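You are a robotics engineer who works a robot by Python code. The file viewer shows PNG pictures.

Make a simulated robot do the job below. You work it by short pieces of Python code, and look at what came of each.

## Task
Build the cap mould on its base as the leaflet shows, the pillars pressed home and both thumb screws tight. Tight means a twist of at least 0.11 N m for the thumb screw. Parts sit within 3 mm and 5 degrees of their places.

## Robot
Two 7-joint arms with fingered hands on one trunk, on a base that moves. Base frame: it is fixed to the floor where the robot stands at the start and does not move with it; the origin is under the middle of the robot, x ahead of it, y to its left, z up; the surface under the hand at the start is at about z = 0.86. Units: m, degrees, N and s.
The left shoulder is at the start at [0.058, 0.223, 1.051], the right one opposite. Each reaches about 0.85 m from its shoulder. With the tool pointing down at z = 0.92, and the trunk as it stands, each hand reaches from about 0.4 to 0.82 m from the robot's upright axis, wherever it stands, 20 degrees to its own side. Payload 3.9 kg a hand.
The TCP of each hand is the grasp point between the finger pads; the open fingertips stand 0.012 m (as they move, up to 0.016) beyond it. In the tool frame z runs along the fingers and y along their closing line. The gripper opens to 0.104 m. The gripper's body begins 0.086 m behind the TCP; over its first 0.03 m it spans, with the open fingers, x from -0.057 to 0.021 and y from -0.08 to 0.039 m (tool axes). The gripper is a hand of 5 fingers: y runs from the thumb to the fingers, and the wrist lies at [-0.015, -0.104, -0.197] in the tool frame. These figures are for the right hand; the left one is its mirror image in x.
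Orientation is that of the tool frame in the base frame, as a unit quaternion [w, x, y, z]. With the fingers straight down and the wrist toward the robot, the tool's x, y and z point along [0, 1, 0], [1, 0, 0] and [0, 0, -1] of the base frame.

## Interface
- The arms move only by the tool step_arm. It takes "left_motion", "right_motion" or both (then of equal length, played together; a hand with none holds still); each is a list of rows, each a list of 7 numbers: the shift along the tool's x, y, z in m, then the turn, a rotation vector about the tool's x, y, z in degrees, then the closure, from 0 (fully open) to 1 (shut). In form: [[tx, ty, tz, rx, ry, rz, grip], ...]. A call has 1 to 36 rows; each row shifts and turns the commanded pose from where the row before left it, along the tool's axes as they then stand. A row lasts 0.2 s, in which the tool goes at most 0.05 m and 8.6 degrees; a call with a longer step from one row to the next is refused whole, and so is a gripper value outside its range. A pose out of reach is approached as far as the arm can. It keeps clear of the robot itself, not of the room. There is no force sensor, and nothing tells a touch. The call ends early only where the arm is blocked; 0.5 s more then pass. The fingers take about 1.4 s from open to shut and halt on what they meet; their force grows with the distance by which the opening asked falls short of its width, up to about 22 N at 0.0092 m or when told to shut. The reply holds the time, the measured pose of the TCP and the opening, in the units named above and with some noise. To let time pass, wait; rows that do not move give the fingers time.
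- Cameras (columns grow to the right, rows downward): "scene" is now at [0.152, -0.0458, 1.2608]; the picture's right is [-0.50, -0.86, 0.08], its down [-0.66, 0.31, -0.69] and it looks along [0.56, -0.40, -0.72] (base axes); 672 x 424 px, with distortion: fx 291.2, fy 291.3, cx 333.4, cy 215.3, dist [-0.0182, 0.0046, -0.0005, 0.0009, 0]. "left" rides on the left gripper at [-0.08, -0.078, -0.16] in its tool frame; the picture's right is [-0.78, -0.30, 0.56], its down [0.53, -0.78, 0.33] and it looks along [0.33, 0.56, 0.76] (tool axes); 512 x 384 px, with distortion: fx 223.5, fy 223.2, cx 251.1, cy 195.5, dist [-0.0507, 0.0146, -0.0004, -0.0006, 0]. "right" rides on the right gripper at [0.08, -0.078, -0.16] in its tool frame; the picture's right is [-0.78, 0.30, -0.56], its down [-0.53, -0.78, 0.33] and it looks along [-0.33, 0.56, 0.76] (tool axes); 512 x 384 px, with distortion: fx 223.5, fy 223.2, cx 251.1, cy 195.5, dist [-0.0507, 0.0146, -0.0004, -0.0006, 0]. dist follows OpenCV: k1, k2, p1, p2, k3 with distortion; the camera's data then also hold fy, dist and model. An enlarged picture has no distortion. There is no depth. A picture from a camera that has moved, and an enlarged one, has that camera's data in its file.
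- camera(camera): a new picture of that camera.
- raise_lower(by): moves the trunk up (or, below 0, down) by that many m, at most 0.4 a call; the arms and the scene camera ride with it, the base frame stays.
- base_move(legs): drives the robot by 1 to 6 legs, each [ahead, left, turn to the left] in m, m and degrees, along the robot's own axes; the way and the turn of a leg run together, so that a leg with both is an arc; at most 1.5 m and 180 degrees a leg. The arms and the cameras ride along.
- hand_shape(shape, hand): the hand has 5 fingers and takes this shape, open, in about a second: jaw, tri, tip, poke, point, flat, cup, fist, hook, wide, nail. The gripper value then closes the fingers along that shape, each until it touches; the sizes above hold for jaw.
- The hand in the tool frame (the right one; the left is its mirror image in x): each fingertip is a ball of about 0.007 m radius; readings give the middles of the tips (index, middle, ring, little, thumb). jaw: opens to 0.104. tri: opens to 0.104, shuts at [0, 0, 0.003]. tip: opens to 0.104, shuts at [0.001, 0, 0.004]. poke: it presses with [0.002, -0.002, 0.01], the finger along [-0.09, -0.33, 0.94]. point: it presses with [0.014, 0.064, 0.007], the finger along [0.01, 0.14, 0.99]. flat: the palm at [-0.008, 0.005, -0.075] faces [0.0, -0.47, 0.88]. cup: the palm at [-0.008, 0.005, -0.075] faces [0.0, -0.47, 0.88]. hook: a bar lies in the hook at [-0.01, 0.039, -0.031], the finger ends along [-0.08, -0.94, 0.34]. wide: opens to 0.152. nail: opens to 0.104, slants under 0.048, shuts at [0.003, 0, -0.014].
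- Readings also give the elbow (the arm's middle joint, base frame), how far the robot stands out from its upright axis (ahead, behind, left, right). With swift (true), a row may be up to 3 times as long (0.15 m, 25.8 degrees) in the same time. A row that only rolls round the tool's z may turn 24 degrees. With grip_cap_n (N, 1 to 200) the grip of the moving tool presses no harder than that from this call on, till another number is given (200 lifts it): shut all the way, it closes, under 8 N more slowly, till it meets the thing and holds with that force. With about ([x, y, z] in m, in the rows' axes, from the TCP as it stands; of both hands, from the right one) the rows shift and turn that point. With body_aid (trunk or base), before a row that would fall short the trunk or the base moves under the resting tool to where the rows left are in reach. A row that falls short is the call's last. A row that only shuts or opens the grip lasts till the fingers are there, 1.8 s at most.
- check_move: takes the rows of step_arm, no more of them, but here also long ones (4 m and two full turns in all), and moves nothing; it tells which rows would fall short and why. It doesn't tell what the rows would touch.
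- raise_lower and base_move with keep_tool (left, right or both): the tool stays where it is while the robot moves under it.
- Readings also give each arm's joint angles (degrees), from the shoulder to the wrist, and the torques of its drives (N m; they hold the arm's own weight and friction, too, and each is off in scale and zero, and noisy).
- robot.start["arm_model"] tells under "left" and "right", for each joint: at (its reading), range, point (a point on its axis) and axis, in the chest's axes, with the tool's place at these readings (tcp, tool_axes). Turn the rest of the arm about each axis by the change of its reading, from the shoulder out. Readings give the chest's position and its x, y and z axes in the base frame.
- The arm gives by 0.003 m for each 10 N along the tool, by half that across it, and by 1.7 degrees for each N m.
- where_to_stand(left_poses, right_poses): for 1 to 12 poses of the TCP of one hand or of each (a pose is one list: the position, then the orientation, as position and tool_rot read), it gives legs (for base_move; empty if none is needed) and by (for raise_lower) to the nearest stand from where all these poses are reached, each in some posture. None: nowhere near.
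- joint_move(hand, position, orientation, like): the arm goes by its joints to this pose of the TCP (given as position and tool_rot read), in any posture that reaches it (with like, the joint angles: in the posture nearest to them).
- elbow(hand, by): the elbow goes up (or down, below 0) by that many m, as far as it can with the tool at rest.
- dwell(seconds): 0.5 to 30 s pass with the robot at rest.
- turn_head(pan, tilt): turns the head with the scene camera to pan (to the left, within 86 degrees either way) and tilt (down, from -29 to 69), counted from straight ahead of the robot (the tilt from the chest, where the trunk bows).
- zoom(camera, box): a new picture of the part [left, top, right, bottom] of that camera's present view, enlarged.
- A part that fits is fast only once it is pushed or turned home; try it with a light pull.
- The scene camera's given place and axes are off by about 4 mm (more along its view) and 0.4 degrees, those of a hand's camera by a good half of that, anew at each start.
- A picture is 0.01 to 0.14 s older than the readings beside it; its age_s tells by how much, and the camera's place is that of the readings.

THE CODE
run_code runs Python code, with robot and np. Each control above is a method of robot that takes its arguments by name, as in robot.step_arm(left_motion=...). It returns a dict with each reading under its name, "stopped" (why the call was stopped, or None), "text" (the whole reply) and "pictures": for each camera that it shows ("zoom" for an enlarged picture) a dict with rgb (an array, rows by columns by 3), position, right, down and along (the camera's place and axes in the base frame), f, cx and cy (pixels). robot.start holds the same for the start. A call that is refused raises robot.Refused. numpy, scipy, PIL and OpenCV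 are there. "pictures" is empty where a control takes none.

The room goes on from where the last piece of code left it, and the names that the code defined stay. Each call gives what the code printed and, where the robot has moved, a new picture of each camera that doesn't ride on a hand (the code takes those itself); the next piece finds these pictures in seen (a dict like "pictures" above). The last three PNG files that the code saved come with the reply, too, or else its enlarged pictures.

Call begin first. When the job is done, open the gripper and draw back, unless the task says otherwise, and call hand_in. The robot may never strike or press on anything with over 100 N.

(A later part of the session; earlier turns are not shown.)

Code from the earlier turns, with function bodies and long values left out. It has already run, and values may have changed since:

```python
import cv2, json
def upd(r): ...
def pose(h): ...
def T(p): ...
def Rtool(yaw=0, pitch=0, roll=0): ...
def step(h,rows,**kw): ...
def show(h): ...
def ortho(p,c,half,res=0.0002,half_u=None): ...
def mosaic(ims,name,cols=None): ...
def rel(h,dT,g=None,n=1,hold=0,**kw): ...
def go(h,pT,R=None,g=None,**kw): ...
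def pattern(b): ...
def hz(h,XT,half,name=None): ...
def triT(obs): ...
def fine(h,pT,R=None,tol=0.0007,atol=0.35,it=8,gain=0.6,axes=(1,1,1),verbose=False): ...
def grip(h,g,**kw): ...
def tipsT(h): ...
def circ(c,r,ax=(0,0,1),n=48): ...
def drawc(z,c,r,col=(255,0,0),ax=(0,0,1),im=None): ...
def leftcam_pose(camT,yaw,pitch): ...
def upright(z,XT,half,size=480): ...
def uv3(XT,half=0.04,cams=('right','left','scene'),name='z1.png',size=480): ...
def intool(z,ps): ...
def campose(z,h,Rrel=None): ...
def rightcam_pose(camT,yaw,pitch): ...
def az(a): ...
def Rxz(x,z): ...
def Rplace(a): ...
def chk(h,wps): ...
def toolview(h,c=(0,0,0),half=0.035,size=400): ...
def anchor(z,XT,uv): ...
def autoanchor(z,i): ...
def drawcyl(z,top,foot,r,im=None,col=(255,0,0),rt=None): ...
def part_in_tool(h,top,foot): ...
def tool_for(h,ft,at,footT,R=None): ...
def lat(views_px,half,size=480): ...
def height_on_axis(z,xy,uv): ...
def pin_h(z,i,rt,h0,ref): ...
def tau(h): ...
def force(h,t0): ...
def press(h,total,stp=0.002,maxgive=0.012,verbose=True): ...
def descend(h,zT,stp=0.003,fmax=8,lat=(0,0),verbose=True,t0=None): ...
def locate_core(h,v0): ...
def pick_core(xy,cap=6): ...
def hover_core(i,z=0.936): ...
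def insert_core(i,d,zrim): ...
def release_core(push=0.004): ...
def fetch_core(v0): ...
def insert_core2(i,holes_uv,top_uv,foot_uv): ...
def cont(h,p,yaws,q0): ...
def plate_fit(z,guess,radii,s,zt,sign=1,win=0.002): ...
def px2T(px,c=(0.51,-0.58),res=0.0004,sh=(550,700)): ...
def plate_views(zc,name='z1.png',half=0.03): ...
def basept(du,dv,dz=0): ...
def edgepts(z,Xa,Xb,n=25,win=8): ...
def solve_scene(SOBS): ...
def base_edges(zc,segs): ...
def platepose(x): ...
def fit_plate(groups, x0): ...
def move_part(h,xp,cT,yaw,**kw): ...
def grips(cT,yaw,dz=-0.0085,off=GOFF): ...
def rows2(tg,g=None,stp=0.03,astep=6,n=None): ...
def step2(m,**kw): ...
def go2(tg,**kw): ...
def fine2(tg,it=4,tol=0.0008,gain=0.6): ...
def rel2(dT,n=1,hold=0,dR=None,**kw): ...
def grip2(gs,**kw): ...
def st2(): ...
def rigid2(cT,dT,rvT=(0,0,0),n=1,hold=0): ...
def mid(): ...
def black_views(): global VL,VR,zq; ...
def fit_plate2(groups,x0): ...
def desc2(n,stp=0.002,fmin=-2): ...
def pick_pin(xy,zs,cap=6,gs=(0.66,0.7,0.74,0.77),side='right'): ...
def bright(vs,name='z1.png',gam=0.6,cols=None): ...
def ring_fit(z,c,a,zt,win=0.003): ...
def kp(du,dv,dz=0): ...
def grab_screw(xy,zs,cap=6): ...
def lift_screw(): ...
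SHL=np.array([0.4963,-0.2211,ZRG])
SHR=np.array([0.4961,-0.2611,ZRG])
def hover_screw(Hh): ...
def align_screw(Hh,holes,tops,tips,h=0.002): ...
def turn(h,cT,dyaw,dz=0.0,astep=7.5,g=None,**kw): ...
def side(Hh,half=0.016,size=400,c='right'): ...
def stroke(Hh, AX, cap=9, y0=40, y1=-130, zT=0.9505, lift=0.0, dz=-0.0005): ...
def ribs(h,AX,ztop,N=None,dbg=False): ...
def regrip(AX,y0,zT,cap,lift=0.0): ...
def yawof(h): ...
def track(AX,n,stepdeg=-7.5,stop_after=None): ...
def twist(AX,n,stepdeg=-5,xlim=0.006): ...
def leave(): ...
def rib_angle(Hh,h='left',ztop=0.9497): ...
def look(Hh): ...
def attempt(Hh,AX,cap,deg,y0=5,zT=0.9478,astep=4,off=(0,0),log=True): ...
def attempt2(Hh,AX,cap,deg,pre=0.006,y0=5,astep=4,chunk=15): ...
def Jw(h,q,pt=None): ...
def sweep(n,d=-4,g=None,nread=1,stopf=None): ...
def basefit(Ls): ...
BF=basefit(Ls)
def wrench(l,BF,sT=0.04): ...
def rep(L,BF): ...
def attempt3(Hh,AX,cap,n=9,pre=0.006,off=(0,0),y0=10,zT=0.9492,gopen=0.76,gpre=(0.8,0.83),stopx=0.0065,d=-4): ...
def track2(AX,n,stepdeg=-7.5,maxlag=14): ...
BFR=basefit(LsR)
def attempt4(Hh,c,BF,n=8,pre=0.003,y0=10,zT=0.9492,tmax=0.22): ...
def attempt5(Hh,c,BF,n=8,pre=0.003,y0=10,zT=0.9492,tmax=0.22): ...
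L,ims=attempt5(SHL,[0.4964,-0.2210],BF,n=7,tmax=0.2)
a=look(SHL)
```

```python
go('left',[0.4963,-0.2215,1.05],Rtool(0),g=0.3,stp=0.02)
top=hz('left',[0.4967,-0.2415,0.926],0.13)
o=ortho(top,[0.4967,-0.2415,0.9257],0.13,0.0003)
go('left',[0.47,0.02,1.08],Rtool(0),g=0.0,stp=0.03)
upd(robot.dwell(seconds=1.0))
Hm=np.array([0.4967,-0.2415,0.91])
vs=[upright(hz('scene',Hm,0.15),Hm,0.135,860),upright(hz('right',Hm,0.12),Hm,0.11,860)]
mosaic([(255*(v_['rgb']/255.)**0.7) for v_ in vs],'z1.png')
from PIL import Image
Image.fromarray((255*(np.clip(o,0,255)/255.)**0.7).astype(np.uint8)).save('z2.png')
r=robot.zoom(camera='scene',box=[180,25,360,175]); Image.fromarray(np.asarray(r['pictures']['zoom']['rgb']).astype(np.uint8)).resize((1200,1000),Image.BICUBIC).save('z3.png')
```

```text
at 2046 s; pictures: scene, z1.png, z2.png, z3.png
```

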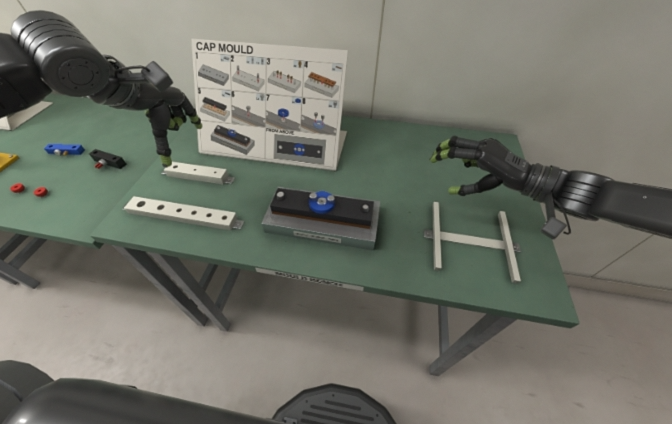

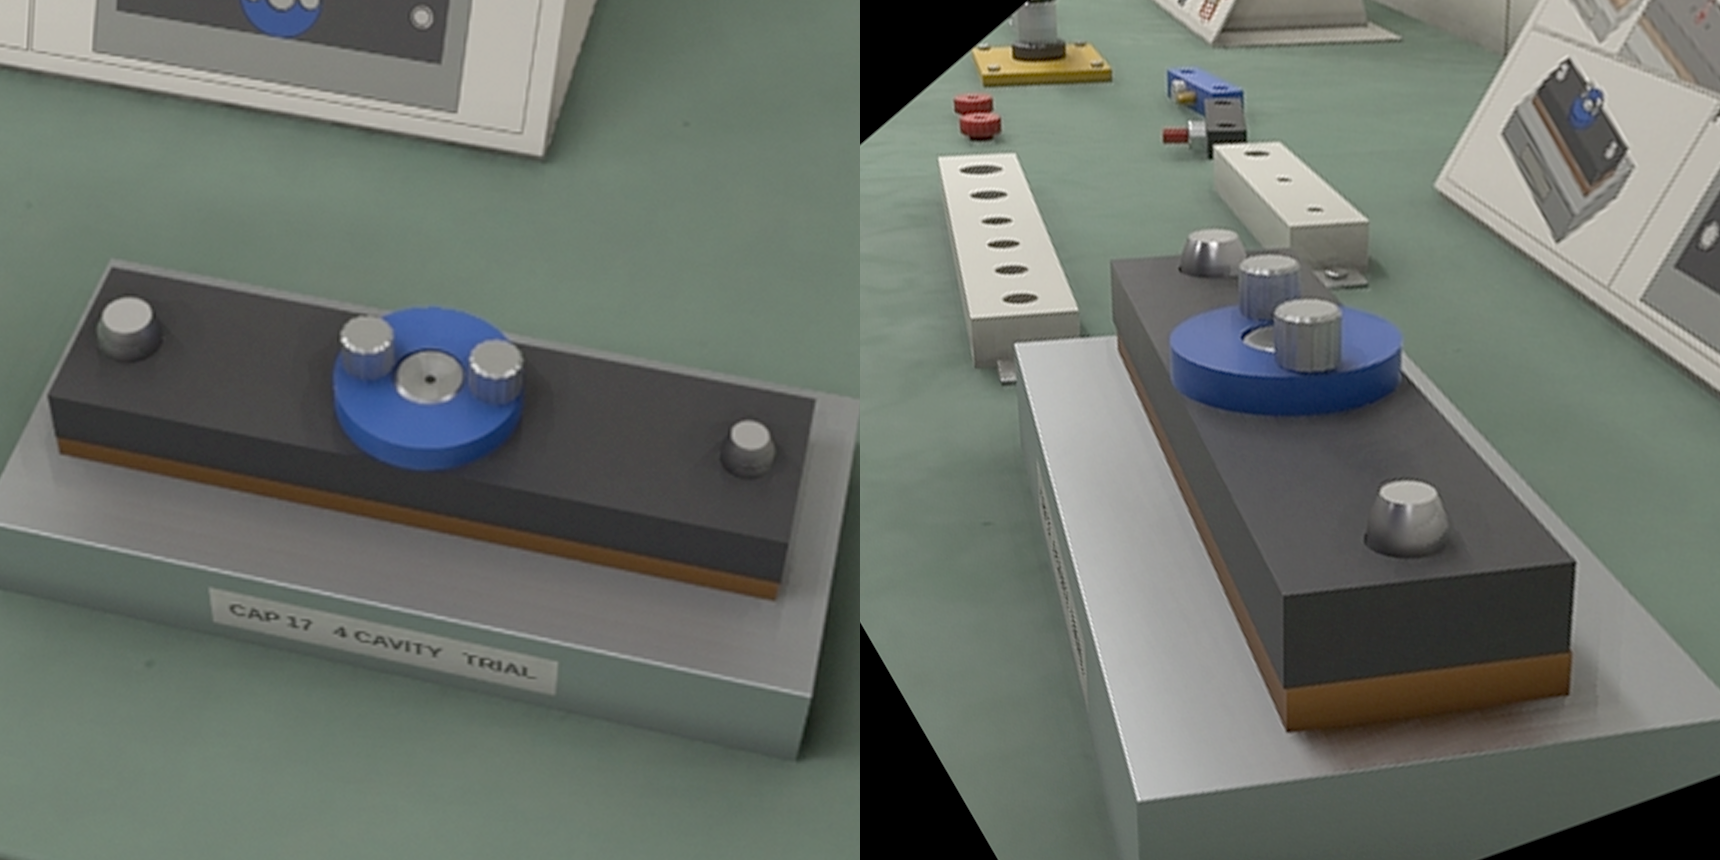

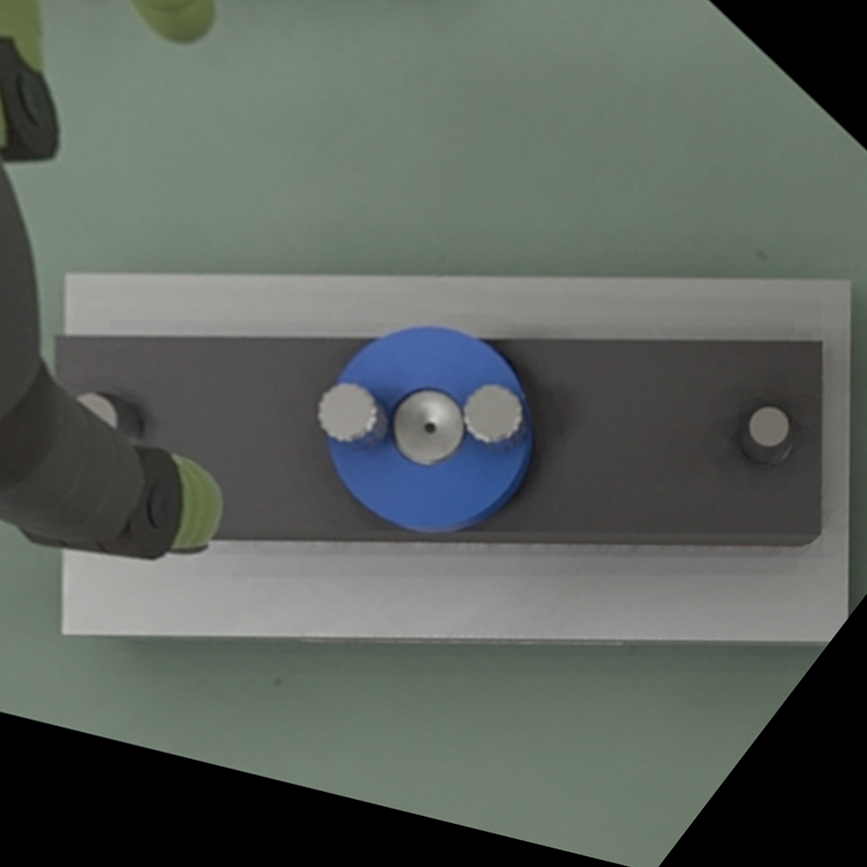

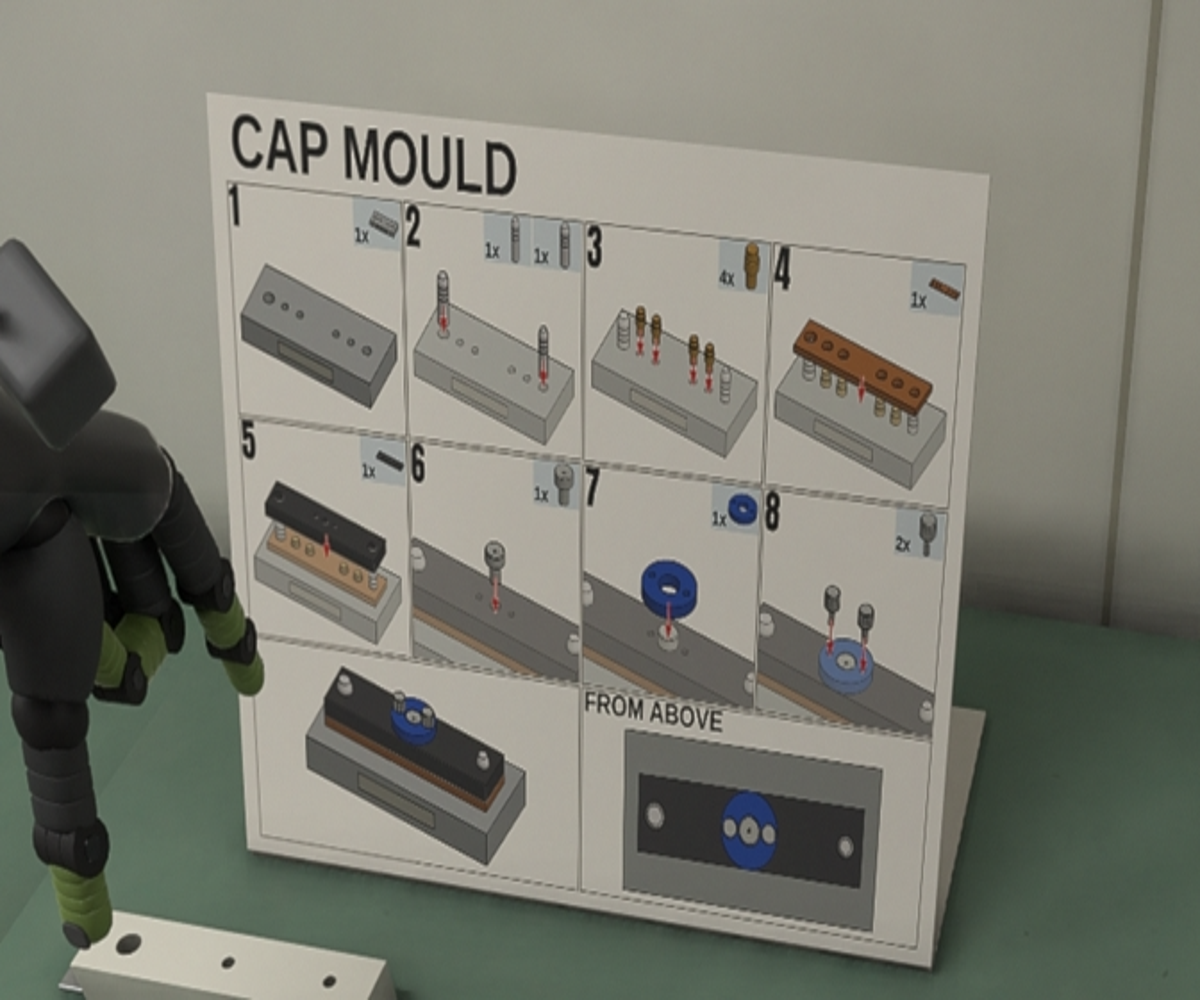

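```python
pR,RR=pose('right'); print(np.round(T(pR),3))
go('right',T(pR)+[-0.03,-0.05,0.08],RR,g=0.0,stp=0.02)
upd(robot.dwell(seconds=2.0)); show('left'); show('right')
vs=[upright(hz('scene',Hm,0.15),Hm,0.14,700),upright(hz('right',Hm+[0,0,0.025],0.06),Hm+[0,0,0.025],0.05,700)]
bright(vs,gam=0.7)
```

```text
[ 0.541 -0.491  1.02 ]
left T [0.4718 0.0203 1.0797] yaw,pitch,roll [ 0.03 -0.39 -0.15] gap 0.0923 q [129.8, 74.0, -123.3, 109.0, 79.9, -60.2, 37.0] t 2052.1
right T [ 0.5101 -0.5418  1.0995] yaw,pitch,roll [68.01 49.94 -0.16] gap 0.1 q [109.0, 62.2, -126.5, 93.0, 26.1, 43.5, 62.8] t 2052.1
at 2054 s; pictures: scene, z1.png
```

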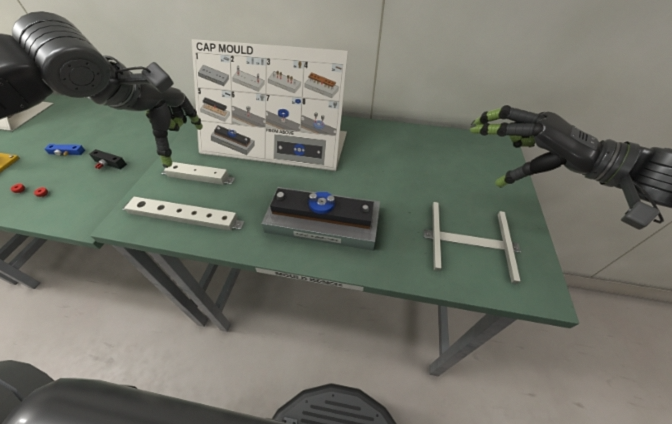

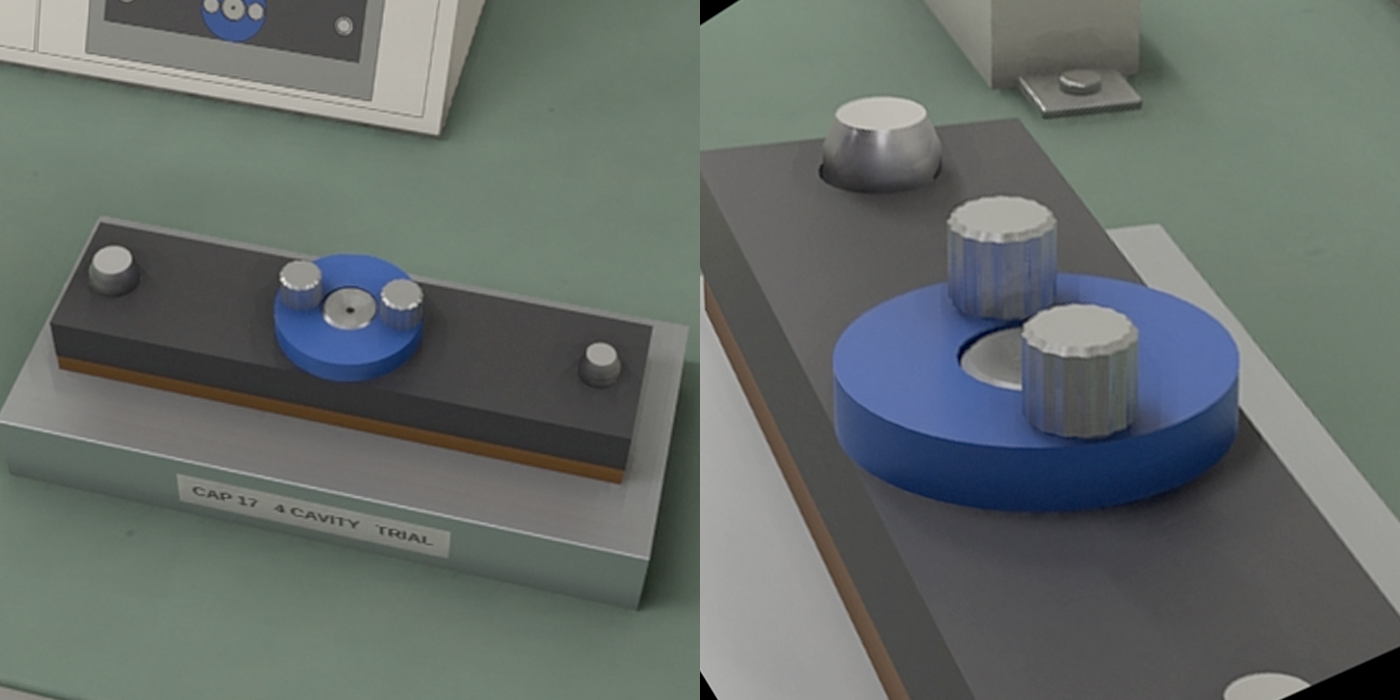

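Request:
hand_in()

```text
Handed in.
```

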